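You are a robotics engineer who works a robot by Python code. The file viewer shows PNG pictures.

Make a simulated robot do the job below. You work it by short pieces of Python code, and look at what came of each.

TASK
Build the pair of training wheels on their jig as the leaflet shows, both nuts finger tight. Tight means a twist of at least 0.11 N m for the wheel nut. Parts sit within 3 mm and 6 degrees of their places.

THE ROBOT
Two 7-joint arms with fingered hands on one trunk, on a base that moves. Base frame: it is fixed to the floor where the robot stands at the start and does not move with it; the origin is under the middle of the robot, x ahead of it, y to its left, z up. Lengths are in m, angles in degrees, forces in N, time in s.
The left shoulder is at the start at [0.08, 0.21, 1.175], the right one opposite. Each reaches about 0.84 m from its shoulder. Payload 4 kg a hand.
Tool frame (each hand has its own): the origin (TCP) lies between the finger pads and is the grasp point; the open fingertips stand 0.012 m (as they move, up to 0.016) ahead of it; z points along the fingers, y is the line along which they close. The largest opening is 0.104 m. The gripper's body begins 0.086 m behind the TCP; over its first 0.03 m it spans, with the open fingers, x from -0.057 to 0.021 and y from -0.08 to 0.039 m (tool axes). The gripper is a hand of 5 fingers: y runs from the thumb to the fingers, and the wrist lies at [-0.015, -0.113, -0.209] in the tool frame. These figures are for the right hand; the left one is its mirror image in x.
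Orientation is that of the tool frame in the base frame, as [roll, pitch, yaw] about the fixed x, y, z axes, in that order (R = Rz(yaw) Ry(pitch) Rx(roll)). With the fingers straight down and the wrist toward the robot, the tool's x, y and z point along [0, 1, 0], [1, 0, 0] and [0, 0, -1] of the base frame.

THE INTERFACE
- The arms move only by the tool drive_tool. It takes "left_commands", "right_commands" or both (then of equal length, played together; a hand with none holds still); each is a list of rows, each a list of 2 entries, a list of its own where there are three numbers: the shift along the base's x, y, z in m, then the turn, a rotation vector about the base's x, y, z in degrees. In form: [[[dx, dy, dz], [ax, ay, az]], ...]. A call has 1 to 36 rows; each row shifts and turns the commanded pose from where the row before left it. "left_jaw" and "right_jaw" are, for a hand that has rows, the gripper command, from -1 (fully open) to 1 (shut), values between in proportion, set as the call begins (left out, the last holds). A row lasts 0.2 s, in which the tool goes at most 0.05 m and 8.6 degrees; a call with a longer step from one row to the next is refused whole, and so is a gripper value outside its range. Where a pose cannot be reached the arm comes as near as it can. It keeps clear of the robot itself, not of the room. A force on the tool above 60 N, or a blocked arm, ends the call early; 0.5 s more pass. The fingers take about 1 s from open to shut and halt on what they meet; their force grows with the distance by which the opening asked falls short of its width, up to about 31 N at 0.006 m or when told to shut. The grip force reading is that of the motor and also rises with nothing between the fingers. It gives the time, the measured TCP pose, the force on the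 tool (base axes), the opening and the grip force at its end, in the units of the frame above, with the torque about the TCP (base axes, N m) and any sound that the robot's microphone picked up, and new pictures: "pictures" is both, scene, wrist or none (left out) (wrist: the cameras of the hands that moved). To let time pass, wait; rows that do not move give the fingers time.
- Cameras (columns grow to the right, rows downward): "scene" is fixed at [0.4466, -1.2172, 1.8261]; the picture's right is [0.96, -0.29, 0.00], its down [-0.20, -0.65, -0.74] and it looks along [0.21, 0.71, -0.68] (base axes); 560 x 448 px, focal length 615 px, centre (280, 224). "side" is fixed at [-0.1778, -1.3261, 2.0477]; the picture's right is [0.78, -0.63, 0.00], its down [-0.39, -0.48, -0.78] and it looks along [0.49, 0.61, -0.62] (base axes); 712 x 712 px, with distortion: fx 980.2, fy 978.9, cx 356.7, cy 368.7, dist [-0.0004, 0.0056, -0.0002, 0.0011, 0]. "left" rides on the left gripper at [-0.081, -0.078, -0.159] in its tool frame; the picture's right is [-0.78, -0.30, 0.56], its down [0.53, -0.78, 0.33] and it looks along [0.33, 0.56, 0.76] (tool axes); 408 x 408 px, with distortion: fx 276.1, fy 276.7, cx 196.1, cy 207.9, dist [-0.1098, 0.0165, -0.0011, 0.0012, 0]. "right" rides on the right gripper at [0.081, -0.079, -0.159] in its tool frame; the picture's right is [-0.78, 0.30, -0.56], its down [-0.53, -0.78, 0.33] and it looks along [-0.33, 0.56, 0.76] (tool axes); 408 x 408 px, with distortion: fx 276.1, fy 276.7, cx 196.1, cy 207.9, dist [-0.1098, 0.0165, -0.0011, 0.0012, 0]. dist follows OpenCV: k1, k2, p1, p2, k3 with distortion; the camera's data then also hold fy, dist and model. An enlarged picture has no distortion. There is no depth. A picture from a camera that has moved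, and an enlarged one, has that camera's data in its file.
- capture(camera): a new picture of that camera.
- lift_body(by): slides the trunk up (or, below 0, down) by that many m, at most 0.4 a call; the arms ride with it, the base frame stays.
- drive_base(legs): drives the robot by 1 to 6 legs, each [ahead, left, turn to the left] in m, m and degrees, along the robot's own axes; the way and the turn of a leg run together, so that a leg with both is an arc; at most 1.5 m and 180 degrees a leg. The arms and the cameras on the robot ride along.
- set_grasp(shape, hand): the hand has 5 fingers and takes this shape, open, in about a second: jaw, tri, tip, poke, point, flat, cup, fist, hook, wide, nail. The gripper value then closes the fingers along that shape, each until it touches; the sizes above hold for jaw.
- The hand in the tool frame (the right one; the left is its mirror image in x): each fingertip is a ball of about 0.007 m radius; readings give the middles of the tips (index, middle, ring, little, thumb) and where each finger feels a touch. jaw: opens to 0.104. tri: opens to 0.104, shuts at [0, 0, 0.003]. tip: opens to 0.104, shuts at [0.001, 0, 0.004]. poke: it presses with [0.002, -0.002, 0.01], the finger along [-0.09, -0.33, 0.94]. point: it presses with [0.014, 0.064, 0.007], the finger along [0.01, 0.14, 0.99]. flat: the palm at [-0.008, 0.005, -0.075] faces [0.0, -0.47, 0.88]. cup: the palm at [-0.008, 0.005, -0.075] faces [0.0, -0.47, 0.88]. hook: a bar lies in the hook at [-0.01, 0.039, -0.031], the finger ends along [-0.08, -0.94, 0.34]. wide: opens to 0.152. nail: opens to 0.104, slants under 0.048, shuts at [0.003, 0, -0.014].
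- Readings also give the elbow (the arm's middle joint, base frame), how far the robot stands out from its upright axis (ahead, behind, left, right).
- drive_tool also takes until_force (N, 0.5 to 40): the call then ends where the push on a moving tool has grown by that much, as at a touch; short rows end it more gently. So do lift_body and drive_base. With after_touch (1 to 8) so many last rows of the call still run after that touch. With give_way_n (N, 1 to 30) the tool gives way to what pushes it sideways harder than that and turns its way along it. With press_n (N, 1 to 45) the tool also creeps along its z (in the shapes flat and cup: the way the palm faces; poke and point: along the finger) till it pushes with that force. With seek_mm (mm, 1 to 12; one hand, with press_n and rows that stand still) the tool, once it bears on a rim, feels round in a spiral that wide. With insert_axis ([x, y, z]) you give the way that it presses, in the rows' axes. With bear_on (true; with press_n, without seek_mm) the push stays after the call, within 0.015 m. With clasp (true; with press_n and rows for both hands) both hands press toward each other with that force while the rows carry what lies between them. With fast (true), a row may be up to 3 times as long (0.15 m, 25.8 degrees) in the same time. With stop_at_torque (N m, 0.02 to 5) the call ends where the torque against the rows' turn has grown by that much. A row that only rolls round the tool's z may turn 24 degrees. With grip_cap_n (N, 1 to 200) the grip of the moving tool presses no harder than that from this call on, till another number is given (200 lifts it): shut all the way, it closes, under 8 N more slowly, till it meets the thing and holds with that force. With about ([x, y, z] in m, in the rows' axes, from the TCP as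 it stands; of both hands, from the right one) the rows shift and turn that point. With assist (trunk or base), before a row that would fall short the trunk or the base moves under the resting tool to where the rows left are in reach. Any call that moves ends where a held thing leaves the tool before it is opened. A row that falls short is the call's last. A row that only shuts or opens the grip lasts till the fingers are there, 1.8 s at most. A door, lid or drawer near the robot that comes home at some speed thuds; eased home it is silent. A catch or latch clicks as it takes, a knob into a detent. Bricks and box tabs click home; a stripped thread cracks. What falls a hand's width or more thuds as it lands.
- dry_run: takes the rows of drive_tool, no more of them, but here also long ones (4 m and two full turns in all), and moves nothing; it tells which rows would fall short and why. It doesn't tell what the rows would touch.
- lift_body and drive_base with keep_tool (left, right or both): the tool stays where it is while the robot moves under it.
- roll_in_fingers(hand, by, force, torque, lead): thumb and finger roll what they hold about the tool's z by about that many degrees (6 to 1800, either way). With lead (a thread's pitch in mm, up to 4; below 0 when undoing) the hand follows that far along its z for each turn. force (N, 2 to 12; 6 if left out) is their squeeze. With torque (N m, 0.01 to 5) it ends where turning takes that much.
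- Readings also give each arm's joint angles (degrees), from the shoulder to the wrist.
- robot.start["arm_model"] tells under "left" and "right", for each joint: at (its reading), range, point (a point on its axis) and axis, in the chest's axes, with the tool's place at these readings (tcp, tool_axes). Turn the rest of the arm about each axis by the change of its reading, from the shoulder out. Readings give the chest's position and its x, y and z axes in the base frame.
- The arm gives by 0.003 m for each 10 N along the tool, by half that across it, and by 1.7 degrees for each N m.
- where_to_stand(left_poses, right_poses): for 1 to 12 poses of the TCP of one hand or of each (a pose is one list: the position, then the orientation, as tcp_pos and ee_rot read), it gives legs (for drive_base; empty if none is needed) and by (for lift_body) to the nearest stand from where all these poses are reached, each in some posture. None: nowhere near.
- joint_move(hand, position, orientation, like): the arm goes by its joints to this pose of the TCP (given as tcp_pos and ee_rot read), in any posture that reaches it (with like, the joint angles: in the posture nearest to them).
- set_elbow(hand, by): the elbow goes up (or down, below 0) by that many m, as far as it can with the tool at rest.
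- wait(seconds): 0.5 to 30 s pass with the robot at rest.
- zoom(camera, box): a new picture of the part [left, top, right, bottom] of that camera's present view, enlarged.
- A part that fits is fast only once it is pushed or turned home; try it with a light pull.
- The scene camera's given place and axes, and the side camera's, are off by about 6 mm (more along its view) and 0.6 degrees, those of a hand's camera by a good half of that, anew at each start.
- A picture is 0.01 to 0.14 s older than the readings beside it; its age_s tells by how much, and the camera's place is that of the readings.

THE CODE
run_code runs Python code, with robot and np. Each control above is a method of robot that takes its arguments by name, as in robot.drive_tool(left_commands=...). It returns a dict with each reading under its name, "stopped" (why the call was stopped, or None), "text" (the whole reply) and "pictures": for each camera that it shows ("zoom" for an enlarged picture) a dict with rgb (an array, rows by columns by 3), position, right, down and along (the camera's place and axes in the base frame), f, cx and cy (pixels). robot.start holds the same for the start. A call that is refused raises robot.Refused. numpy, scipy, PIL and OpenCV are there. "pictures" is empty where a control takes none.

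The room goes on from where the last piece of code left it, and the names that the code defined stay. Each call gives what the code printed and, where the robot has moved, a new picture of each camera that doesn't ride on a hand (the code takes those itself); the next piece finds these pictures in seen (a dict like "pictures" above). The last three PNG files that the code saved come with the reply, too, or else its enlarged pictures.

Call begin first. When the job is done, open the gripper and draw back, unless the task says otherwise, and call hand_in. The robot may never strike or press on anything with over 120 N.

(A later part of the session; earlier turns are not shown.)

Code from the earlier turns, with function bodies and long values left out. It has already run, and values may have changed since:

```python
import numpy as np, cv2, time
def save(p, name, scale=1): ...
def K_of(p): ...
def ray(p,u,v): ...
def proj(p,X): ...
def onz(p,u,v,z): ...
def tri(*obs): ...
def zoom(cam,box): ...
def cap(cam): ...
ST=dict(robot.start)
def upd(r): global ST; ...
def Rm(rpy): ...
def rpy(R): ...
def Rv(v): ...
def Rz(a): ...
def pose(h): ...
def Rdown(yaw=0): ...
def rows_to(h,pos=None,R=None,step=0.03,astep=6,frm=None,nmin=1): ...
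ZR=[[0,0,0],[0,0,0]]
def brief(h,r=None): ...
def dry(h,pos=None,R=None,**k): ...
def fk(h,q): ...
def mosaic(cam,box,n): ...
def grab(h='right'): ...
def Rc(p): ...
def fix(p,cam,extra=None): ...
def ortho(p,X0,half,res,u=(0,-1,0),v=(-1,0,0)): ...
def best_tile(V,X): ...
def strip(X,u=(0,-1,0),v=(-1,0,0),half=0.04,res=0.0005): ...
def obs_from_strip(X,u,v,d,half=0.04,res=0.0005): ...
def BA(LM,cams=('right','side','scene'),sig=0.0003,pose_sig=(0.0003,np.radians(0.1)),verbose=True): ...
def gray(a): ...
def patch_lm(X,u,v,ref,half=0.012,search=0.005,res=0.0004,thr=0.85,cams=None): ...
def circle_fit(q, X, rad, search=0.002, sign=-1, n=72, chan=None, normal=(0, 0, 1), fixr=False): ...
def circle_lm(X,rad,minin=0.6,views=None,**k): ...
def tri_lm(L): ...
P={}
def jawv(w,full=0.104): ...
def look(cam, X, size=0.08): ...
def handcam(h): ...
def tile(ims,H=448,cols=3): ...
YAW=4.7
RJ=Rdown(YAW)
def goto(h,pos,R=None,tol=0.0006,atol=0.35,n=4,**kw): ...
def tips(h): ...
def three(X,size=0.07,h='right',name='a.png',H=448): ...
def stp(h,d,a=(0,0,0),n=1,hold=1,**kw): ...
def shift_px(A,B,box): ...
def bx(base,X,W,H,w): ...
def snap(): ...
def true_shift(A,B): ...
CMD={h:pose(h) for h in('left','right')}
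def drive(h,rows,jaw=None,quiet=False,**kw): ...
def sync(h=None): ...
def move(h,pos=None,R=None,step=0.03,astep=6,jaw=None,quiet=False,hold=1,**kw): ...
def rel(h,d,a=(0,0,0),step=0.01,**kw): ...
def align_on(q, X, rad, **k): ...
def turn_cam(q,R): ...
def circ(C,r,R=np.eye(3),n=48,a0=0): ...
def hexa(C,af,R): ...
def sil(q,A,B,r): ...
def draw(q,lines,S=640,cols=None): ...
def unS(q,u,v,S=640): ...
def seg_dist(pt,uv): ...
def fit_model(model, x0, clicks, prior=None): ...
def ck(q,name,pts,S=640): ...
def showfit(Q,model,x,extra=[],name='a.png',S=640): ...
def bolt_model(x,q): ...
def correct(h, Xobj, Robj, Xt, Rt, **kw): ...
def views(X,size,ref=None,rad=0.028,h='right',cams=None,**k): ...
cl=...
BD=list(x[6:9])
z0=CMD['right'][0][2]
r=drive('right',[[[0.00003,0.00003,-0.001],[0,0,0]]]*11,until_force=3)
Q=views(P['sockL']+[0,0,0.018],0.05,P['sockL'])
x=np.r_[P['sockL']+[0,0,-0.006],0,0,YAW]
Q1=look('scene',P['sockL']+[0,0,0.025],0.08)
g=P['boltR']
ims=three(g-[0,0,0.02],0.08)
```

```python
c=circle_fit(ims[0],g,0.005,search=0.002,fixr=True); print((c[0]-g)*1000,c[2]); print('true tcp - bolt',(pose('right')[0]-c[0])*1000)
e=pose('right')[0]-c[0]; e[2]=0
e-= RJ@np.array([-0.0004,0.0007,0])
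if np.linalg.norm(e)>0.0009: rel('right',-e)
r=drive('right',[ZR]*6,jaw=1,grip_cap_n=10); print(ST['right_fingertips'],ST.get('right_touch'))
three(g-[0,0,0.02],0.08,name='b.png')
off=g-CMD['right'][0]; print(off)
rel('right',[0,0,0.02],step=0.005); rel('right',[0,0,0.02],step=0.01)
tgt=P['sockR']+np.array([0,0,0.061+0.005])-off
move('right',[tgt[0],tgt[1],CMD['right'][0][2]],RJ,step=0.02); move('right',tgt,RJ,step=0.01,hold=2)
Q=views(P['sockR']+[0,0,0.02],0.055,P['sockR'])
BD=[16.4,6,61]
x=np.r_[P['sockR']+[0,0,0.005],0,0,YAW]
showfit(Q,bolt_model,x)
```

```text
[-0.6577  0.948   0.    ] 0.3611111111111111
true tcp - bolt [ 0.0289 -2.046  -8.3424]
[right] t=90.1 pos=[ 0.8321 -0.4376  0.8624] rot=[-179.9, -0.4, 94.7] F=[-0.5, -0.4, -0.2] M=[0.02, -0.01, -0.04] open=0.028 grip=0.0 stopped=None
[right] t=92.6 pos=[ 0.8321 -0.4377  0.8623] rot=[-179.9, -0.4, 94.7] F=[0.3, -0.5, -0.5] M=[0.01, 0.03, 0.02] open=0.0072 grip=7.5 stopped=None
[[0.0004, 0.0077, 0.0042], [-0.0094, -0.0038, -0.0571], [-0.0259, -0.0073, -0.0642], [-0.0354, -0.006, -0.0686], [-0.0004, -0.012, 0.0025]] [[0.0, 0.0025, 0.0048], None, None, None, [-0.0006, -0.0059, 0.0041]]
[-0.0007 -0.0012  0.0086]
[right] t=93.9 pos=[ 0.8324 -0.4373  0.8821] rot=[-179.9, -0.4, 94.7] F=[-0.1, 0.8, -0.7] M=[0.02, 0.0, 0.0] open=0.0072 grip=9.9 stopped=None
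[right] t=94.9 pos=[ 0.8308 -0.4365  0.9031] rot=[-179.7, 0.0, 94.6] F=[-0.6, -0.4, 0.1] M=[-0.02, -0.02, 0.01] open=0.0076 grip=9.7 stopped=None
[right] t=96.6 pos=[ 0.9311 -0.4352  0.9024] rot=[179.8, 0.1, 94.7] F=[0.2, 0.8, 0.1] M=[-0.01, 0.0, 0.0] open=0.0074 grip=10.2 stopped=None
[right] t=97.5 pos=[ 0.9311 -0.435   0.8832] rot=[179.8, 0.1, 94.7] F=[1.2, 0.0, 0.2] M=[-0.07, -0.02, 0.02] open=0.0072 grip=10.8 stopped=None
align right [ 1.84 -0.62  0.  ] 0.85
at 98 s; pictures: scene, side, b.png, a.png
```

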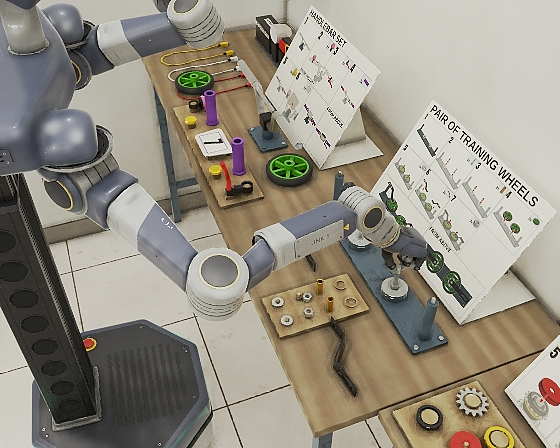

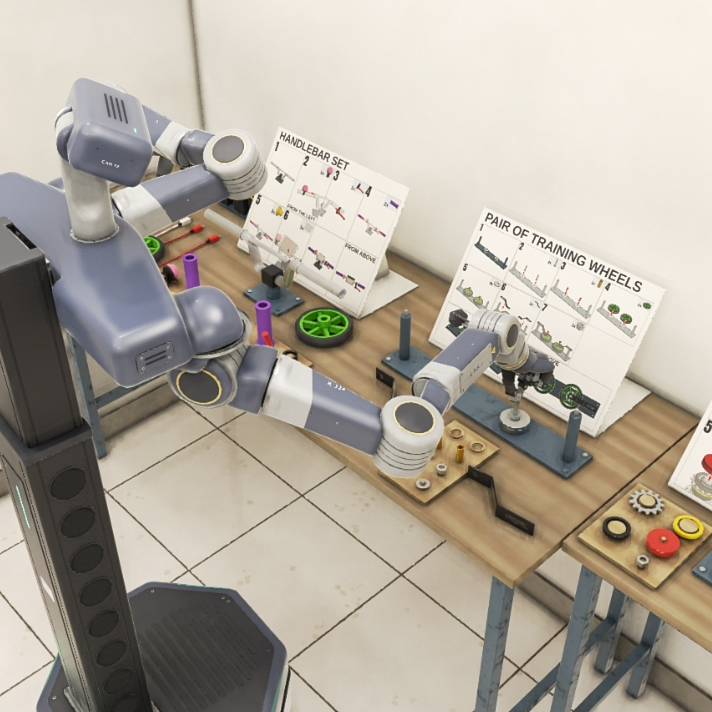

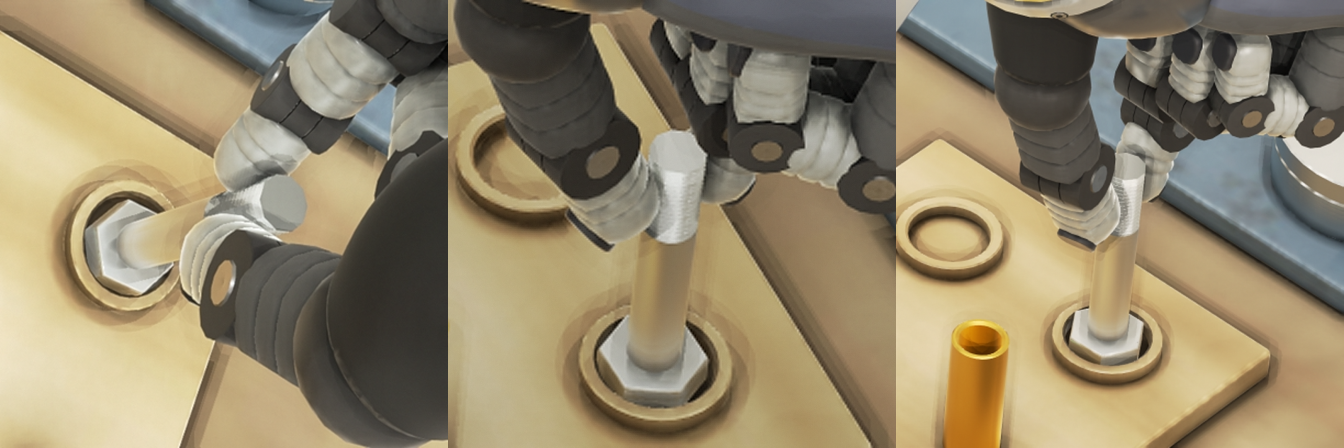

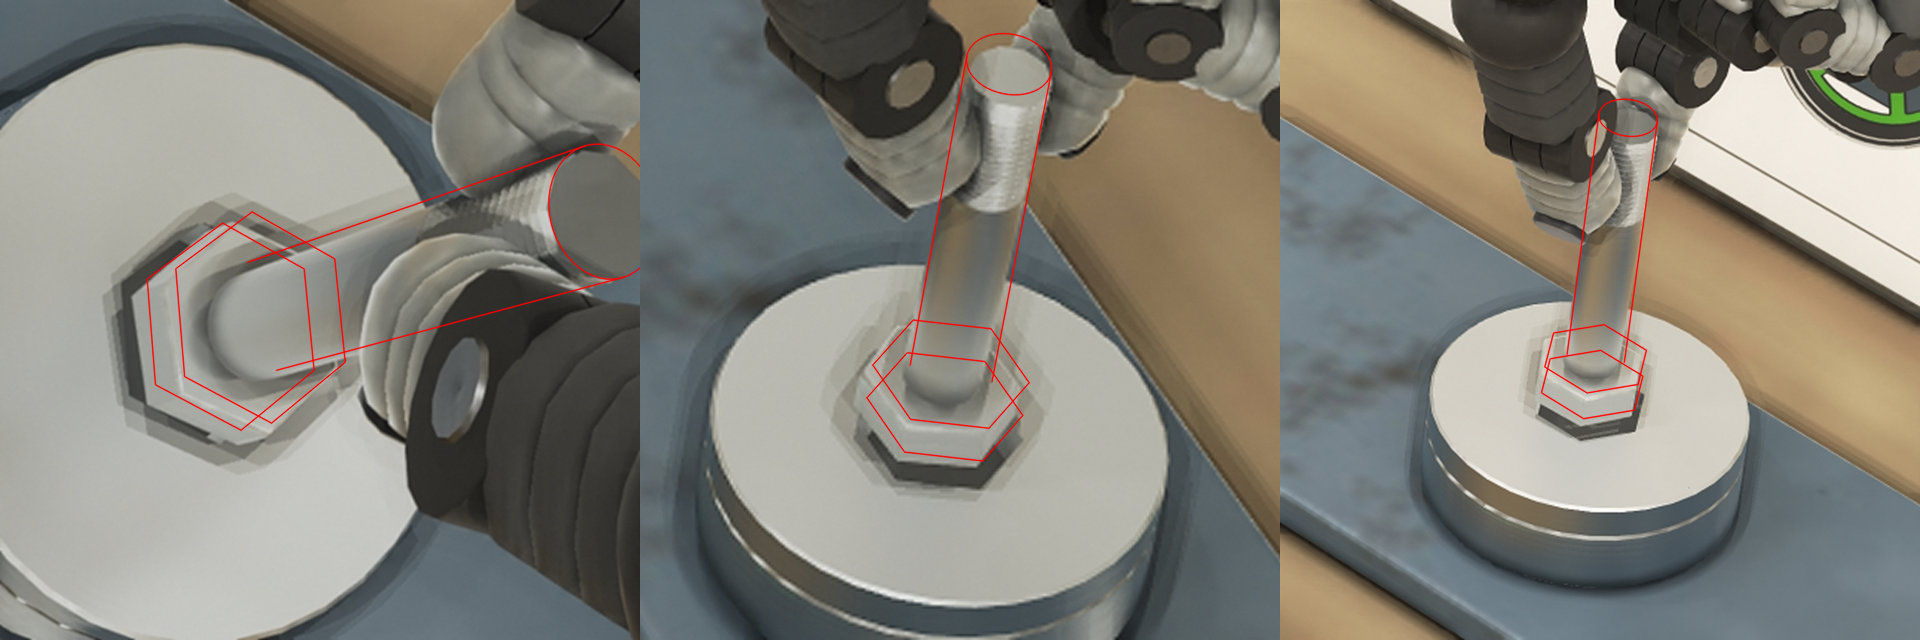

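```python
cl=ck(Q[0],'hex*',[(167,283),(178,397),(262,439),(237,220)])+ck(Q[0],'hexb*',[(130,293),(143,400),(225,443)])+ck(Q[0],'sh',[(262,264),(400,215),(290,376),(350,357)])+ck(Q[0],'top*',[(598,215)])
cl+=ck(Q[1],'hex*',[(227,375),(260,428),(338,436),(379,390)])+ck(Q[1],'hexb*',[(257,461),(336,466)])+ck(Q[1],'sh',[(273,330),(295,230),(357,330),(383,210)])+ck(Q[1],'top*',[(368,76)])
cl+=ck(Q[2],'hex*',[(261,378),(304,402),(355,395)])+ck(Q[2],'hexb*',[(302,425),(352,418)])+ck(Q[2],'sh',[(291,330),(302,250),(347,320),(361,225)])+ck(Q[2],'top*',[(348,122)])
x=fit_model(bolt_model,np.r_[x[:6],BD],cl); print((x[:3]-P['sockR'])*1000,x[3:])
BD=list(x[6:9]); x=x[:6]
correct('right',x[:3],Rv([x[3],x[4],0])@Rz(x[5]),P['sockR']+[0,0,0.0012],Rz(YAW),step=0.004,astep=4,hold=2)
Q=views(P['sockR']+[0,0,0.018],0.05,P['sockR'])
x=np.r_[P['sockR']+[0,0,0.0012],0,0,YAW]
showfit(Q,bolt_model,x)
```

```text
rms mm 0.285 max 0.77
[-1.0884  0.0097  3.8078] [ 0.2652  1.0603  6.3453 16.5296  5.7821 60.933 ]
[right] t=98.2 pos=[ 0.9318 -0.4351  0.8803] rot=[179.0, 0.4, 93.1] F=[0.6, 0.0, -1.2] M=[-0.01, 0.02, 0.02] open=0.0072 grip=9.7 stopped=None
align right [0.38 0.19 0.  ] 0.83
at 98 s; pictures: scene, side, a.png
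```

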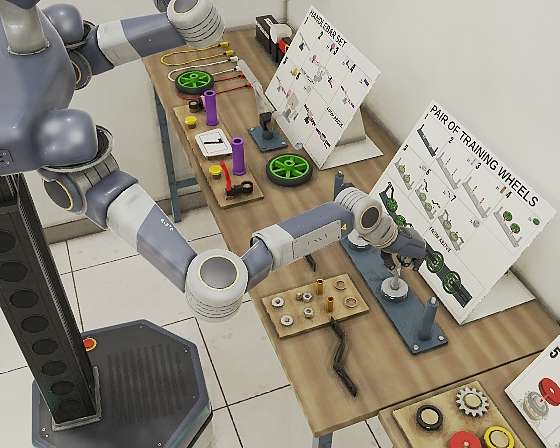

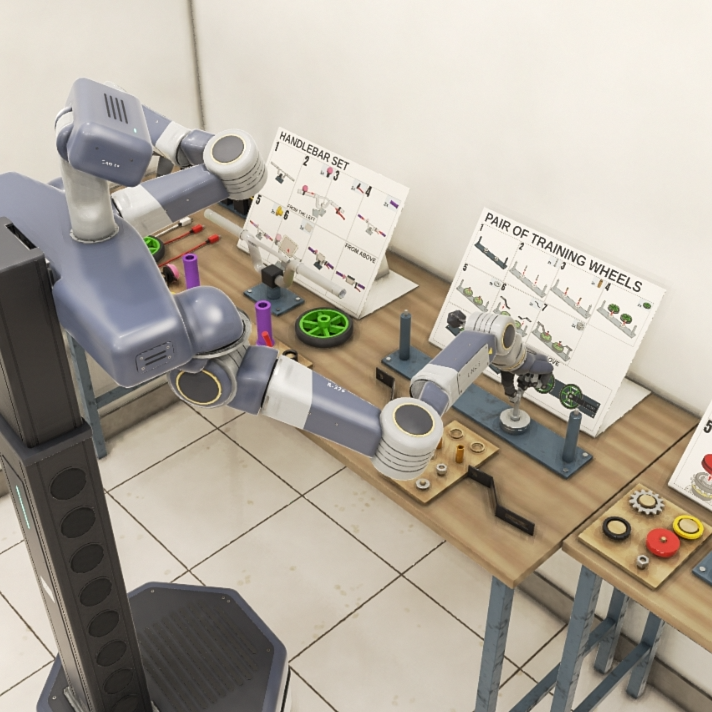

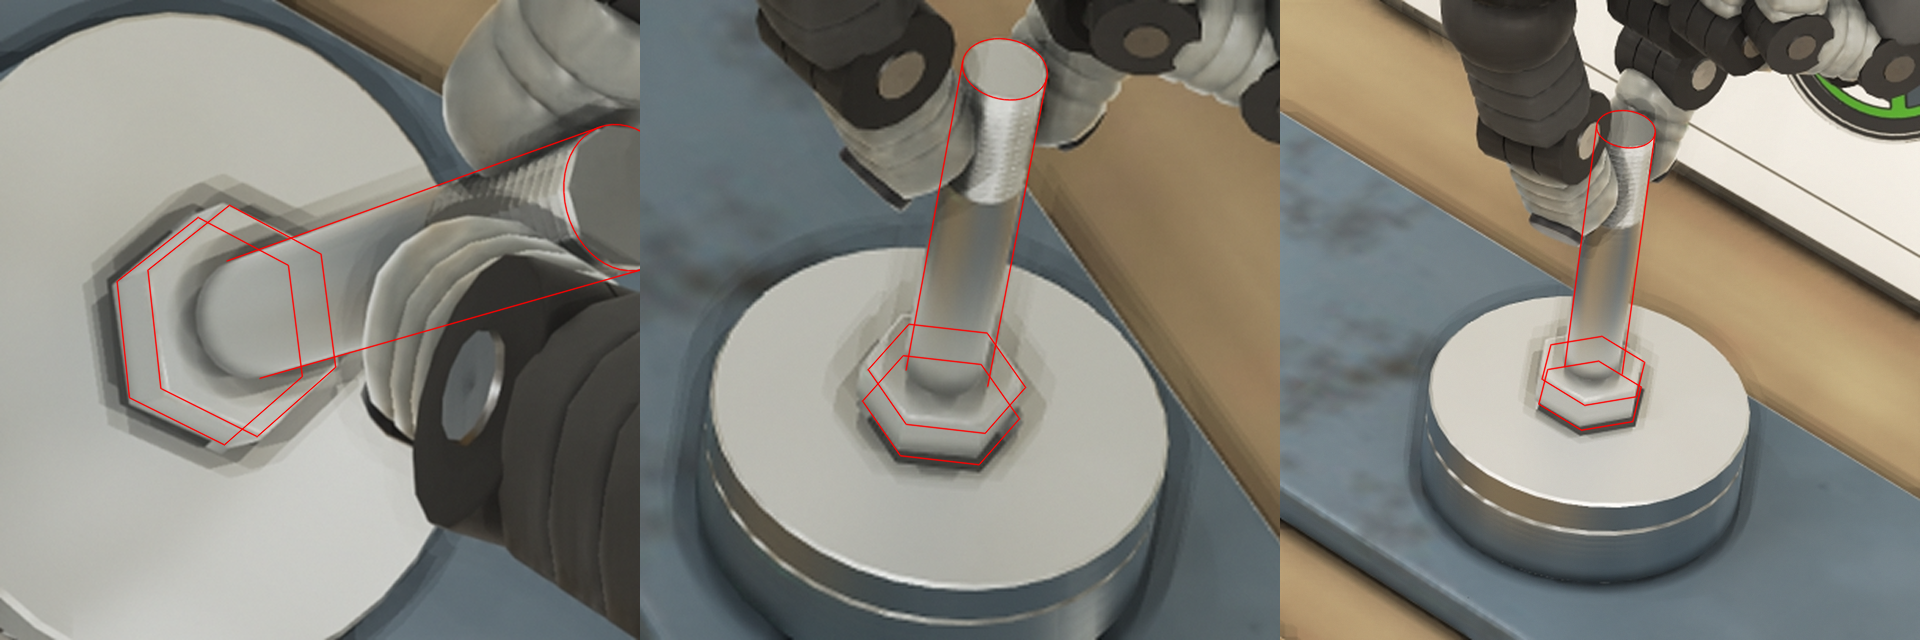

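```python
z0=CMD['right'][0][2]
r=drive('right',[[[0.00015,-0.00015,-0.001],[0,0,0]]]*2+[[[0,0,-0.001],[0,0,0]]]*10,until_force=3); print(z0-r['right_tcp_pos'][2])
Q=views(P['sockR']+[0,0,0.018],0.05,P['sockR'])
x=np.r_[P['sockR']+[0,0,-0.006],0,0,YAW]
showfit(Q,bolt_model,x,S=500)
```

```text
[right] t=101.3 pos=[ 0.9313 -0.4363  0.8725] rot=[178.9, 0.4, 93.2] F=[-0.1, 0.2, 0.7] M=[0.01, -0.01, 0.03] open=0.0073 grip=9.8 stopped=stopped in row 12 (right hand): the force on the tool changed by as much as was asked; the commanded pose now lies on the row's line, as far along as the tool got
0.008844859311917697
align right [0.32 0.75 0.  ] 0.81
at 101 s; pictures: scene, side, a.png
```

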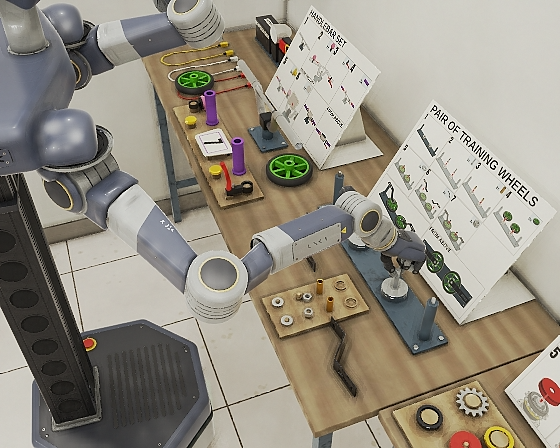

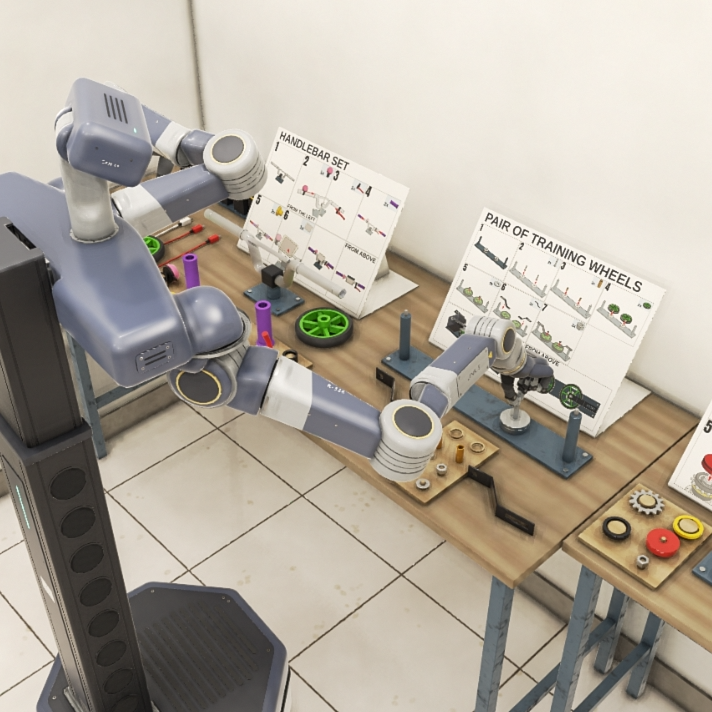

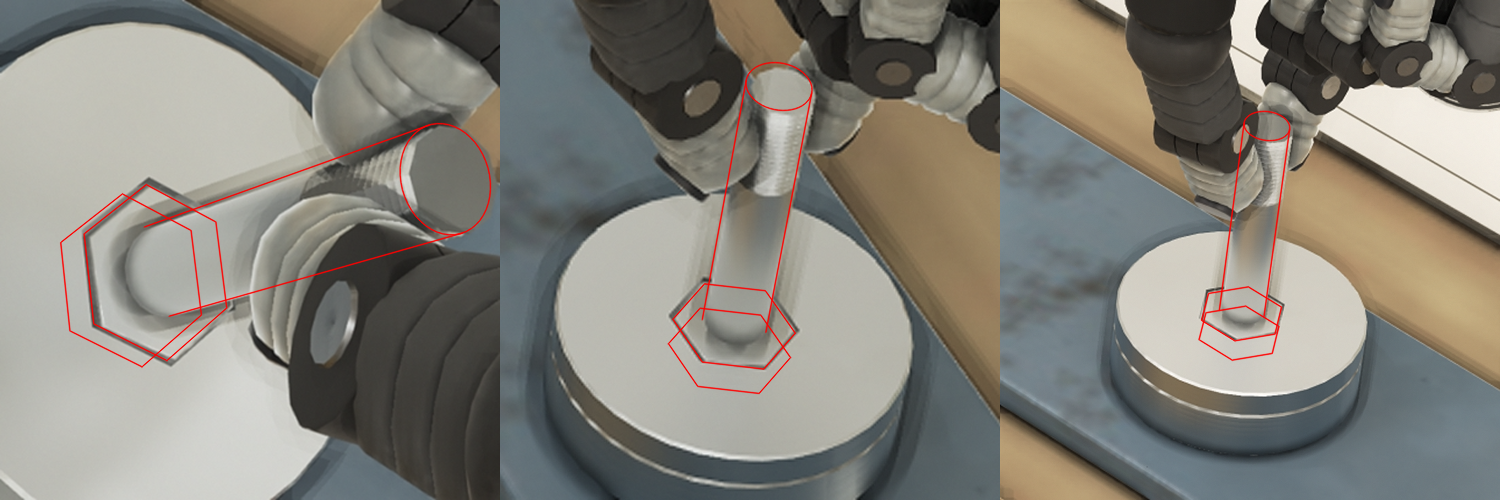

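```python
drive('right',[ZR]*4,jaw=jawv(0.028))
rel('right',[0,0,0.045],step=0.015)
g=P['slvL']; PC=np.array([0.0002,-0.0018,0])
t=g-RJ@PC
move('right',[t[0],t[1],0.92],RJ)
ims=[look(c,g-[0,0,0.015],0.06) for c in('right','scene','side')]
move('right',[t[0],t[1],0.839],RJ,step=0.015,hold=2)
def cyl_model(x,q,r=0.00675,L=0.035,ri=0.00525):
    R=Rv([x[3],x[4],0]); B=np.array(x[:3]); a=R[:,2]
    return {'sh':sil(q,B,B+a*L,r),'top':[np.array([B+a*L]*2)],'tc':[circ(B+a*L,r,R)],'ti':[circ(B+a*L,ri,R)],'bc':[circ(B,r,R)]}
Q=views(g-[0,0,0.015],0.05)
showfit(Q,cyl_model,np.r_[g-[0,0,0.035],0,0])
```

```text
[right] t=103.2 pos=[ 0.9314 -0.4365  0.8721] rot=[178.9, 0.4, 93.2] F=[0.2, 0.8, 0.2] M=[-0.01, 0.01, -0.01] open=0.0296 grip=0.0 stopped=None
[right] t=104.4 pos=[ 0.9313 -0.4344  0.9173] rot=[178.9, 0.4, 93.2] F=[0.7, 0.2, 0.8] M=[-0.04, 0.02, 0.03] open=0.0296 grip=0.2 stopped=None
[right] t=106.3 pos=[ 0.7803 -0.3928  0.9196] rot=[-179.9, -0.2, 94.6] F=[0.3, 0.8, 0.0] M=[0.0, 0.02, 0.0] open=0.0296 grip=0.1 stopped=None
[right] t=107.9 pos=[ 0.7793 -0.392   0.8396] rot=[-179.9, -0.2, 94.6] F=[-0.2, -0.1, 0.9] M=[0.02, 0.01, 0.0] open=0.0296 grip=0.2 stopped=None
at 108 s; pictures: scene, side, a.png
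```

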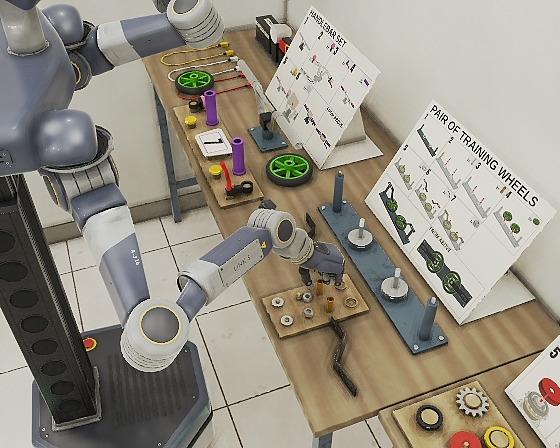

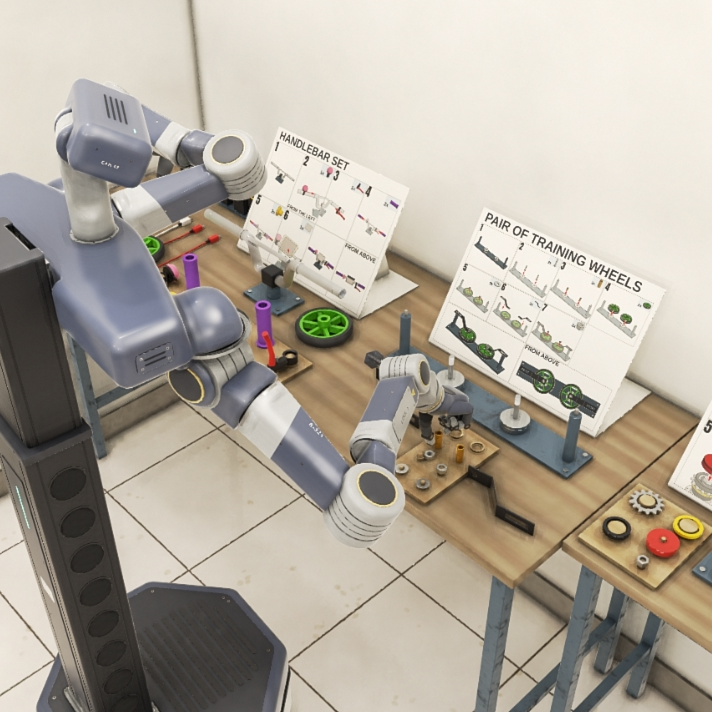

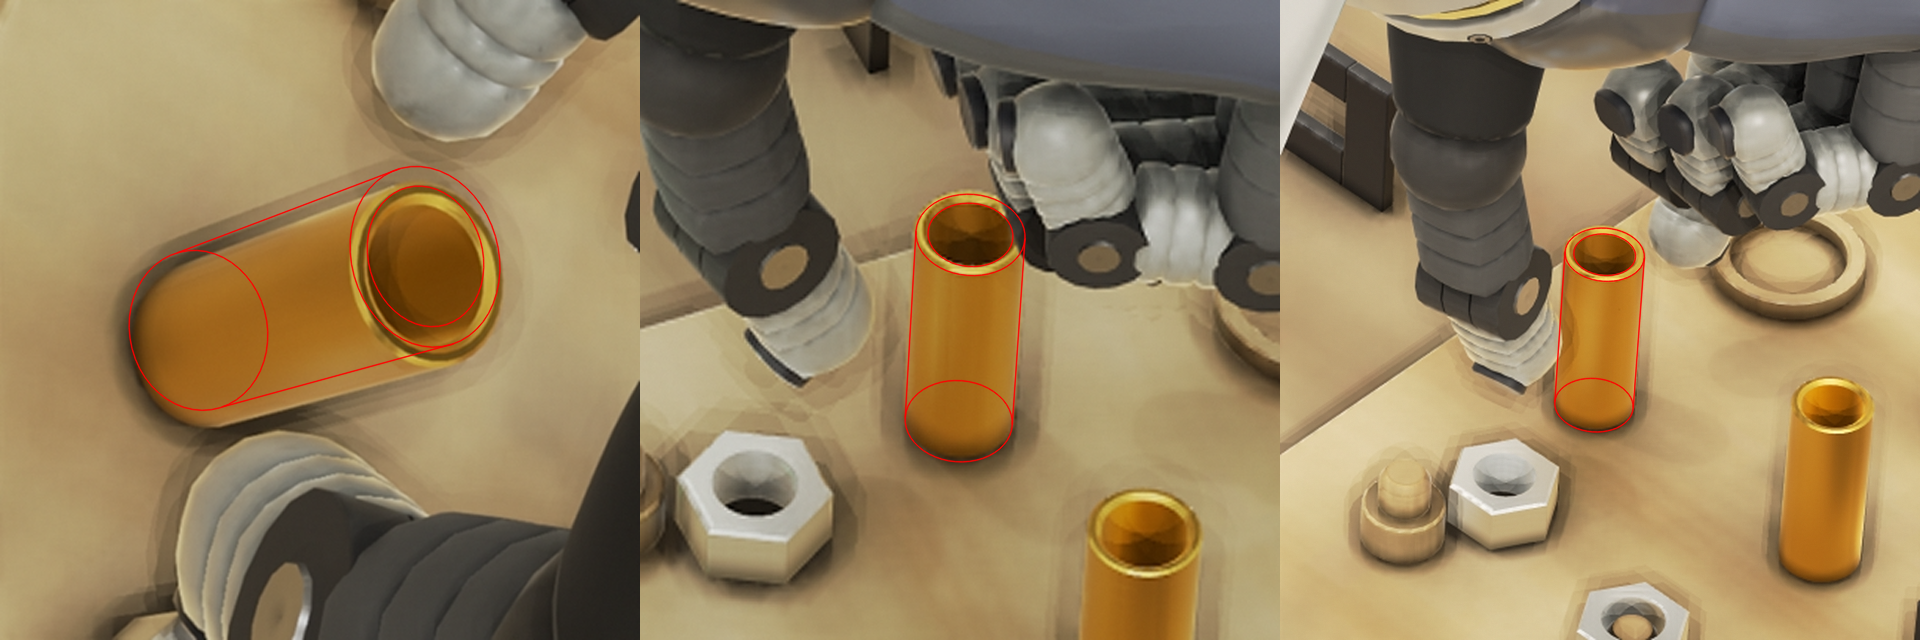

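```python
c=onz(*unS(Q[0],428,276),g[2]); e=pose('right')[0]-c+RJ@PC; e[2]=0; print('hand off centre',e*1000)
if np.linalg.norm(e)>0.0009: rel('right',-e)
r=drive('right',[ZR]*6,jaw=1,grip_cap_n=8); print(ST['right_fingertips'],ST.get('right_touch'))
three(g-[0,0,0.015],0.06,name='b.png')
off=g-[0,0,0.035]-CMD['right'][0]; print(off)
rel('right',[0,0,0.02],step=0.005); rel('right',[0,0,0.07],step=0.02)
BT={k:P['sock'+k]+[0,0,0.0547] for k in 'LR'}
tgt=BT['L']+np.array([0,0,0.004])-off
move('right',[tgt[0],tgt[1],CMD['right'][0][2]],RJ,step=0.02); move('right',tgt,RJ,step=0.01,hold=2)
Q=views(BT['L']+[0,0,0.012],0.055,P['sockL'])
x=np.r_[BT['L']+[0,0,0.004],0,0]
showfit(Q,cyl_model,x,extra=[circ(BT['L'],0.005)])
```

```text
hand off centre [ 1.5966 -0.2863  0.    ]
[right] t=108.5 pos=[ 0.7764 -0.3907  0.8409] rot=[-180.0, -0.2, 94.6] F=[0.5, -0.3, 0.4] M=[0.07, 0.01, -0.01] open=0.0296 grip=0.2 stopped=None
[right] t=111.0 pos=[ 0.7767 -0.3906  0.8409] rot=[-180.0, -0.2, 94.6] F=[1.0, 0.1, -0.3] M=[0.02, -0.02, -0.03] open=0.0102 grip=7.8 stopped=None
[[0.0011, 0.0092, 0.0041], [-0.008, -0.0032, -0.0583], [-0.0248, -0.0061, -0.0639], [-0.0361, -0.0079, -0.069], [-0.0005, -0.0141, 0.0033]] [[-0.0001, 0.0057, 0.0042], None, None, None, [-0.0012, -0.0083, 0.0017]]
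[ 0.      0.     -0.0295]
[right] t=112.4 pos=[ 0.7774 -0.3892  0.86  ] rot=[-180.0, -0.2, 94.6] F=[0.5, -0.1, -0.4] M=[0.0, -0.01, -0.04] open=0.0102 grip=7.3 stopped=None
[right] t=113.7 pos=[ 0.7775 -0.3895  0.9298] rot=[-180.0, -0.2, 94.6] F=[0.4, -0.1, 0.6] M=[-0.01, -0.06, 0.04] open=0.008 grip=7.7 stopped=None
[right] t=116.3 pos=[ 0.918  -0.2728  0.9295] rot=[179.8, 0.1, 94.6] F=[0.1, 0.0, -0.2] M=[0.02, -0.02, 0.01] open=0.008 grip=7.5 stopped=None
[right] t=117.3 pos=[ 0.9159 -0.2734  0.9154] rot=[179.8, 0.1, 94.6] F=[0.6, 0.3, -0.1] M=[-0.03, -0.02, -0.01] open=0.0088 grip=8.2 stopped=None
align right [ 0.75 -0.05  0.  ] 0.93
at 117 s; pictures: scene, side, b.png, a.png
```

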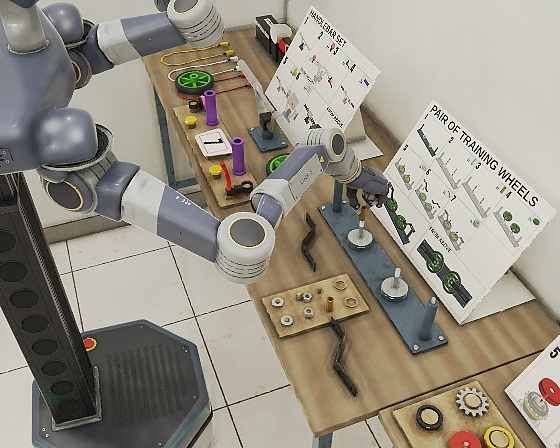

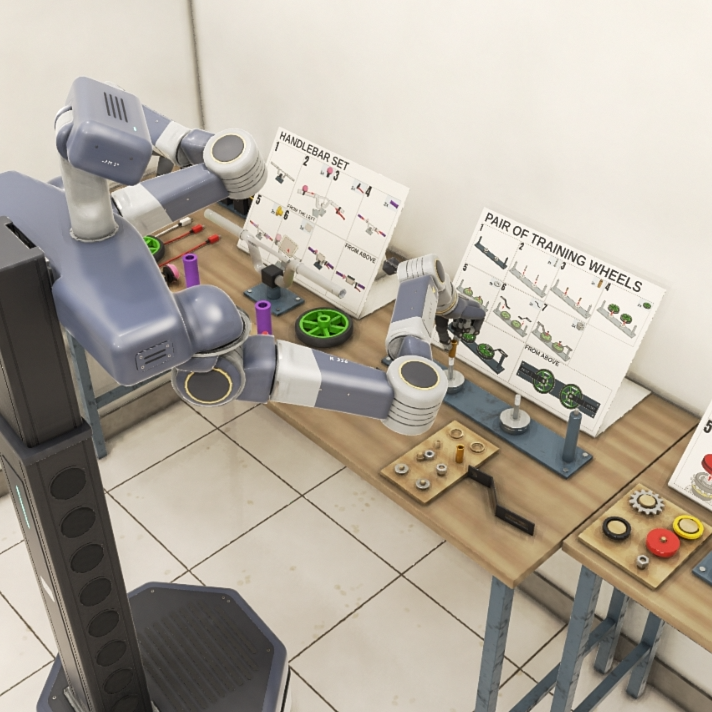

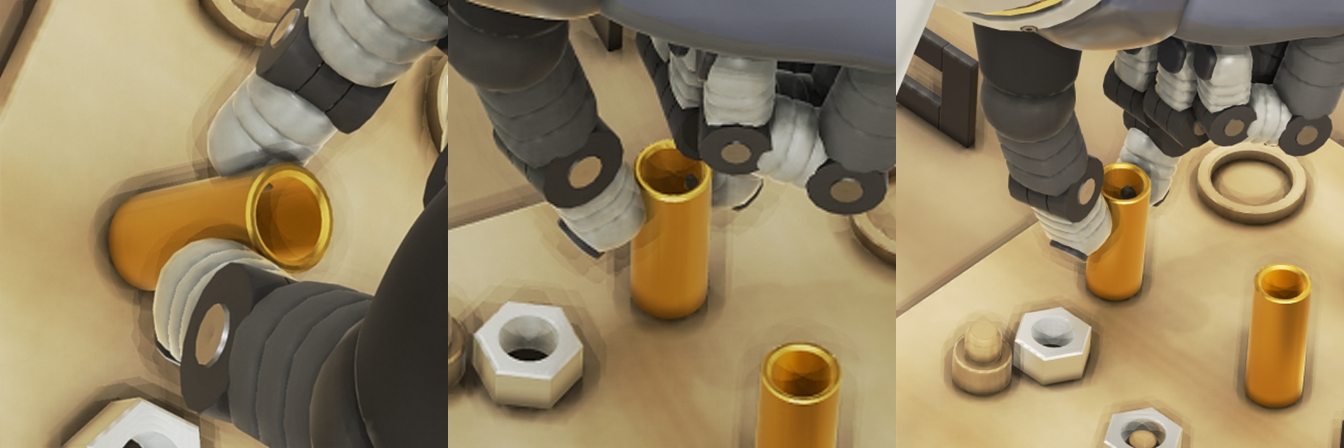

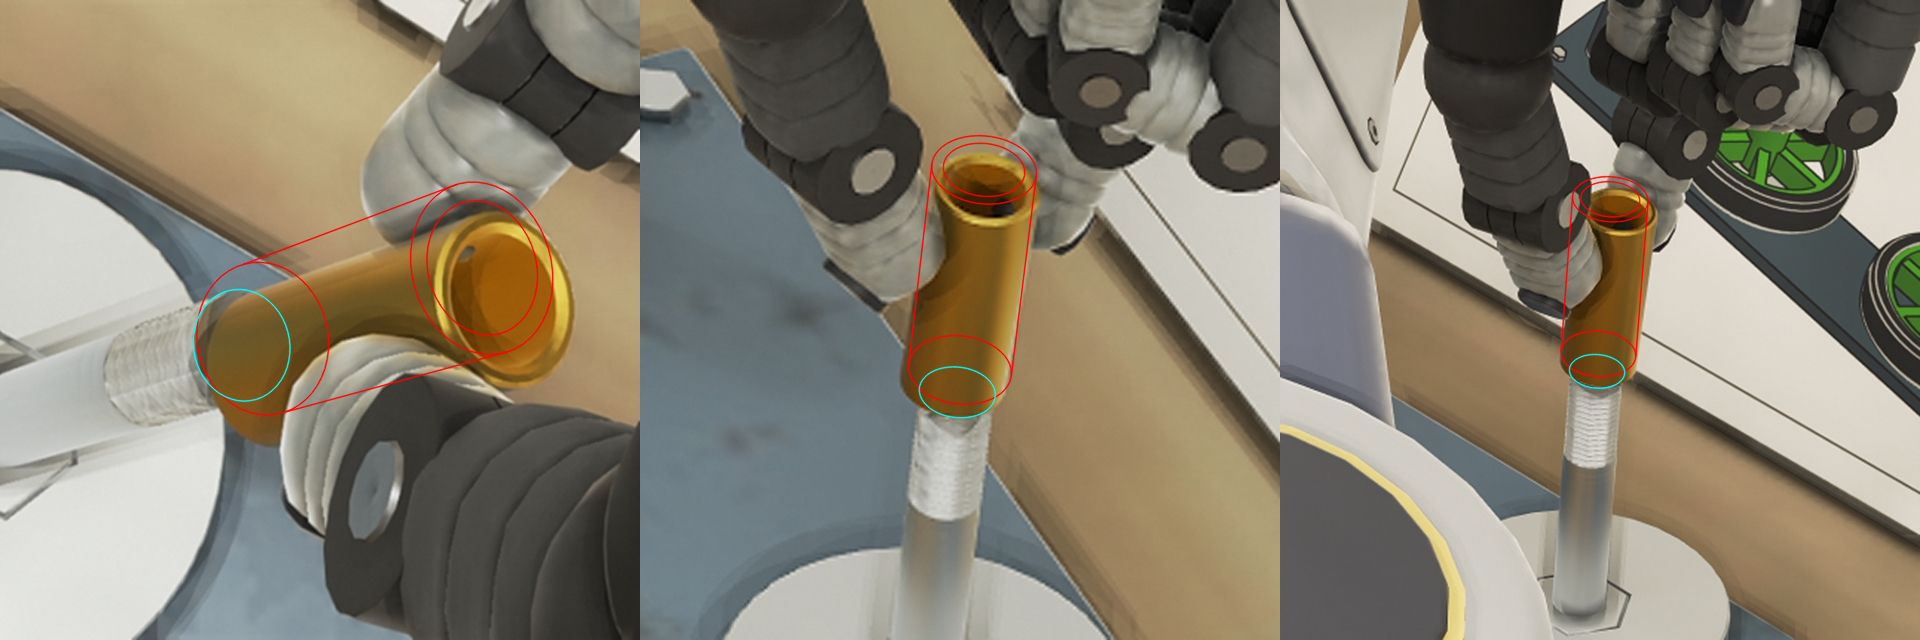

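```python
cl=ck(Q[0],'tc',[(433,290),(490,211),(573,305),(520,387)])+ck(Q[0],'sh',[(300,278),(400,245)])+ck(Q[0],'bc',[(208,360),(235,430),(270,445)])
cl+=ck(Q[1],'tc',[(294,190),(350,152),(399,195),(345,226)])+ck(Q[1],'sh',[(268,320),(387,270),(375,350)])+ck(Q[1],'bc',[(310,418),(261,378)])
cl+=ck(Q[2],'tc',[(337,188),(376,213),(338,235)])+ck(Q[2],'sh',[(368,270),(359,350),(282,340)])+ck(Q[2],'bc',[(317,388)])
x=fit_model(cyl_model,np.r_[BT['L']+[-0.001,-0.002,0.004],0,0],cl); print((x[:3]-BT['L'])*1000,x[3:])
correct('right',x[:3],Rv([x[3],x[4],0]),BT['L']+[0,0,0.002],np.eye(3),step=0.004,astep=4,hold=2)
Q=views(BT['L']+[0,0,0.012],0.055,P['sockL'])
x=np.r_[BT['L']+[0,0,0.002],0,0]
showfit(Q,cyl_model,x,extra=[circ(BT['L'],0.005),circ(BT['L']-[0,0,0.016],0.005)])
```

```text
rms mm 0.211 max 0.49
[-1.7991 -1.9963  3.6179] [1.811  1.3897]
[right] t=118.2 pos=[ 0.9181 -0.2685  0.913 ] rot=[178.6, 2.2, 94.7] F=[-0.2, 0.3, 0.7] M=[-0.01, 0.02, -0.03] open=0.0088 grip=8.1 stopped=None
align right [ 1.28 -0.61  0.  ] 0.93
at 118 s; pictures: scene, side, a.png
```

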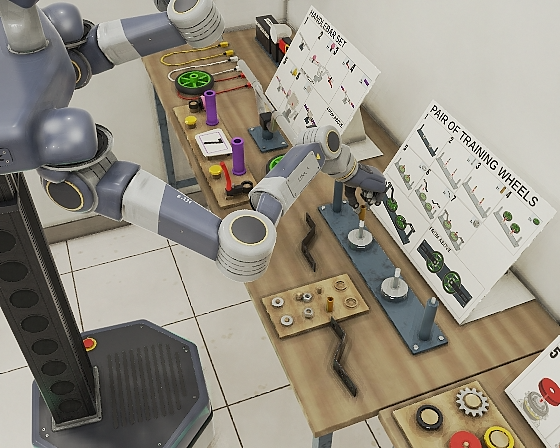

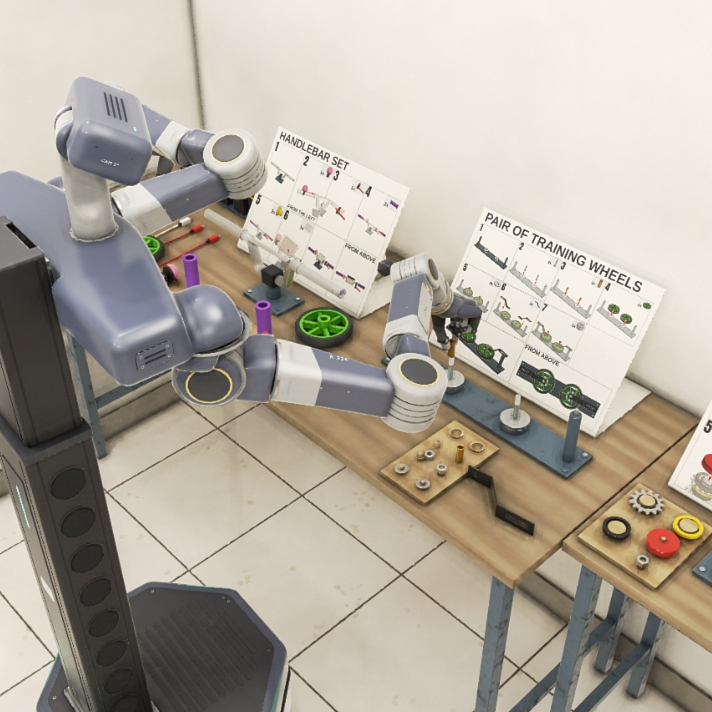

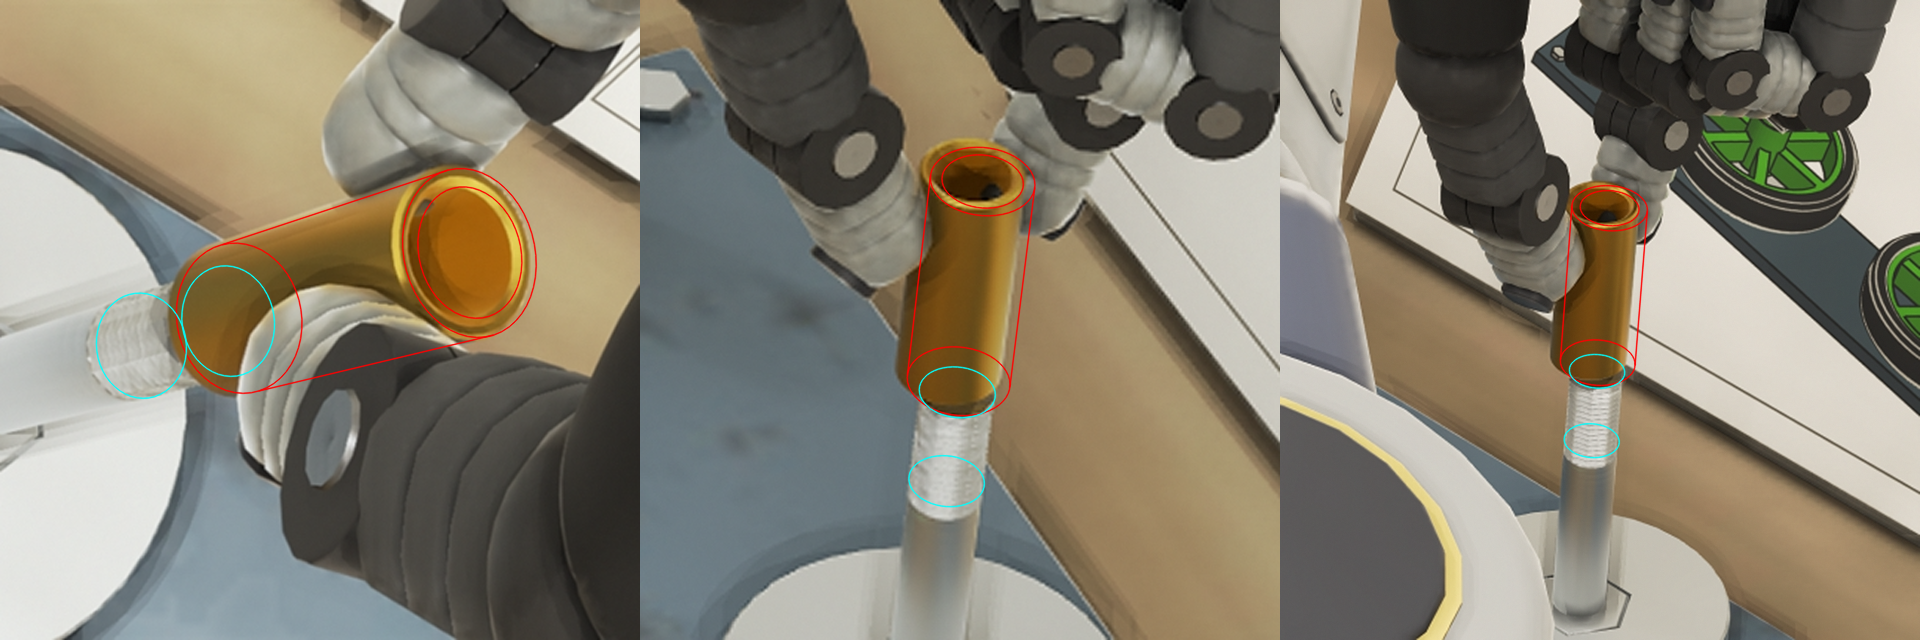

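```python
cl=ck(Q[0],'tc',[(392,240),(455,163),(528,255),(478,335)])+ck(Q[0],'sh',[(260,228),(360,195)])+ck(Q[0],'bc',[(168,310),(200,378)])
cl+=ck(Q[1],'tc',[(279,175),(332,138),(385,178),(332,208)])+ck(Q[1],'sh',[(262,310),(374,270),(363,360)])+ck(Q[1],'bc',[(305,403),(256,368)])
cl+=ck(Q[2],'tc',[(286,206),(322,181),(360,205)])+ck(Q[2],'sh',[(353,270),(347,345),(272,340)])+ck(Q[2],'bc',[(308,380)])
x=fit_model(cyl_model,x,cl); print((x[:3]-BT['L'])*1000,x[3:])
d=BT['L']+[0,0,0.0012]-x[:3]
rel('right',d,hold=2)
Q=views(BT['L']+[0,0,0.012],0.055,P['sockL'])
x=np.r_[BT['L']+[0,0,0.0012],0,0]
showfit(Q,cyl_model,x,extra=[circ(BT['L'],0.005),circ(BT['L']-[0,0,0.018],0.005)])
```

```text
rms mm 0.192 max 0.4
[-0.9207  1.4759  2.8446] [0.3399 0.0982]
[right] t=118.8 pos=[ 0.9188 -0.2712  0.9118] rot=[178.6, 2.2, 94.7] F=[0.2, -0.2, -0.6] M=[0.0, 0.01, 0.01] open=0.0088 grip=8.2 stopped=None
align right [-0.24  0.34  0.  ] 0.94
at 119 s; pictures: scene, side, a.png
```

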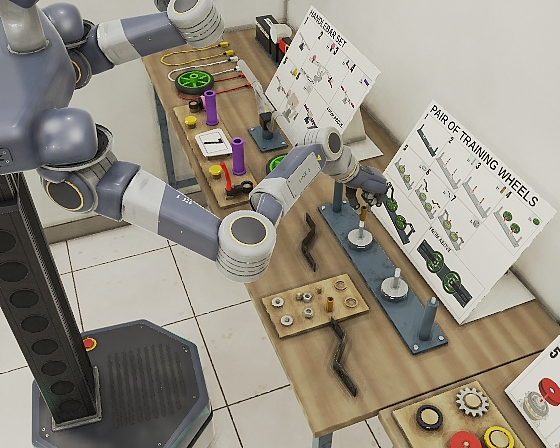

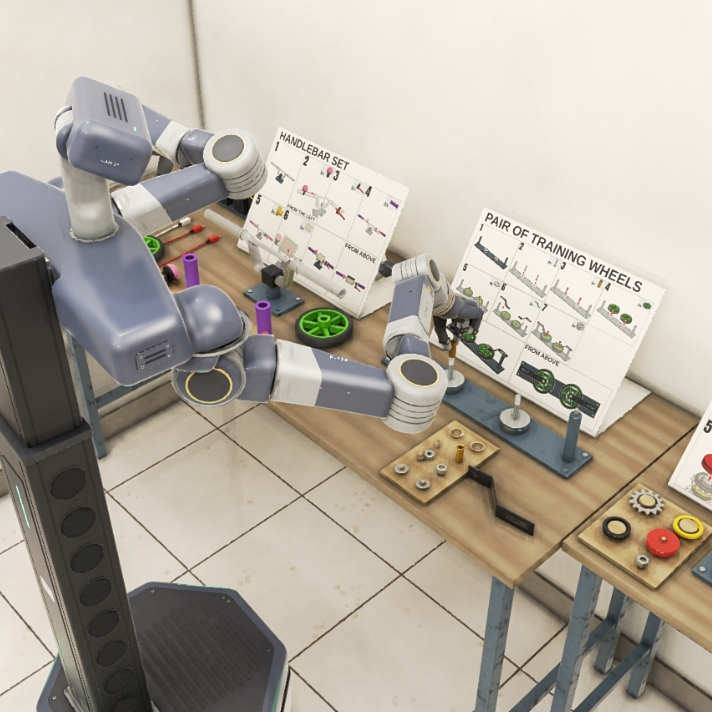

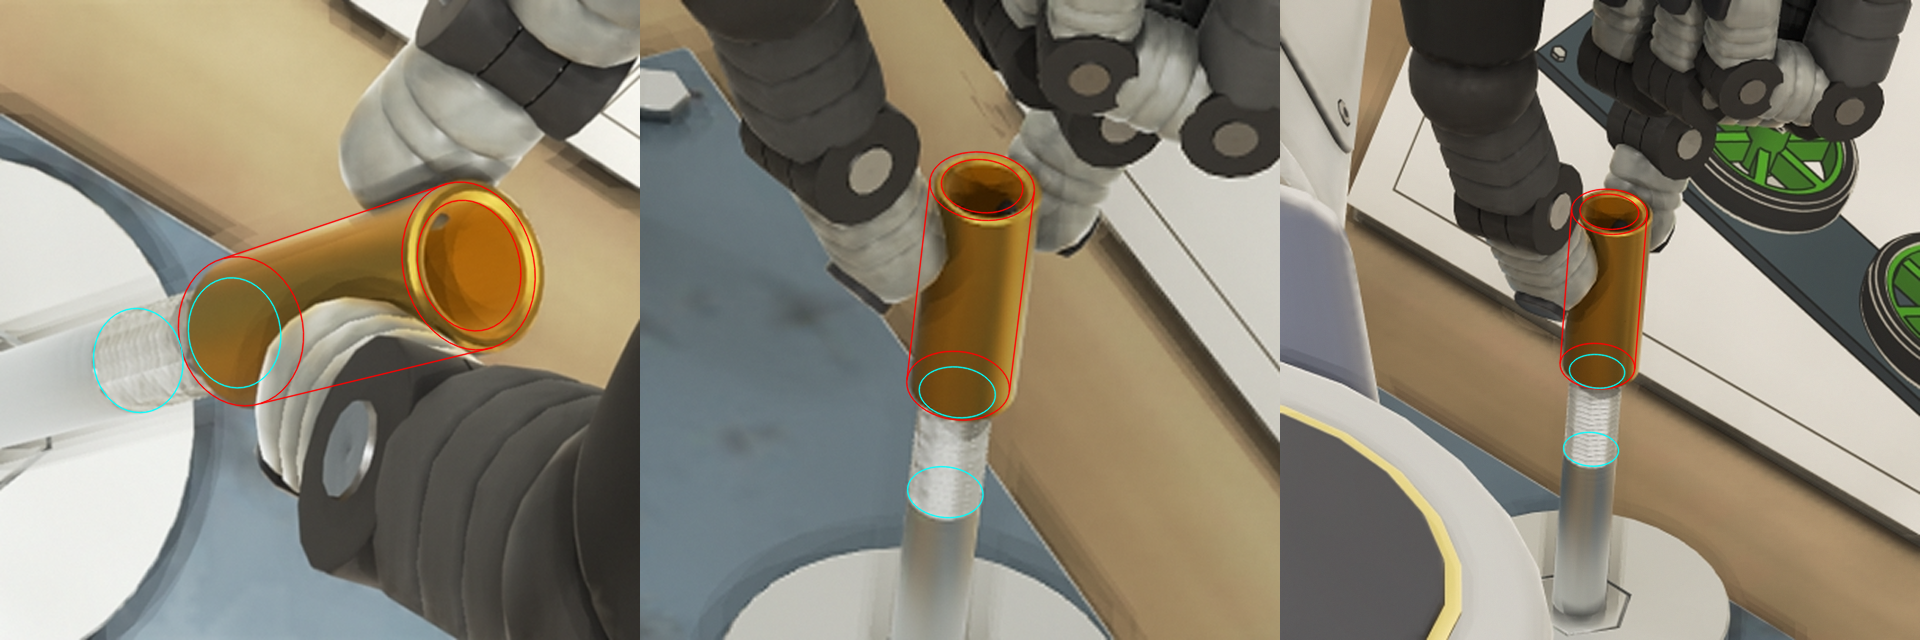

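```python
z0=CMD['right'][0][2]
r=drive('right',[[[-0.0002,0.0003,-0.001],[0,0,0]]]+[[[0,0,-0.001],[0,0,0]]]*14,until_force=2.5); print(z0-r['right_tcp_pos'][2])
Q=views(BT['L']+[0,0,0.0],0.06,P['sockL'])
showfit(Q,cyl_model,np.r_[BT['L']+[0,0,0.0012-(z0-r['right_tcp_pos'][2])],0,0],S=500)
```

```text
[right] t=122.1 pos=[ 0.9185 -0.2721  0.8957] rot=[178.6, 2.2, 94.7] F=[0.4, 0.7, -0.2] M=[-0.01, -0.02, 0.0] open=0.0088 grip=7.9 stopped=None
0.01627341837445795
align right [1.4  0.61 0.  ] 0.89
at 122 s; pictures: scene, side, a.png
```

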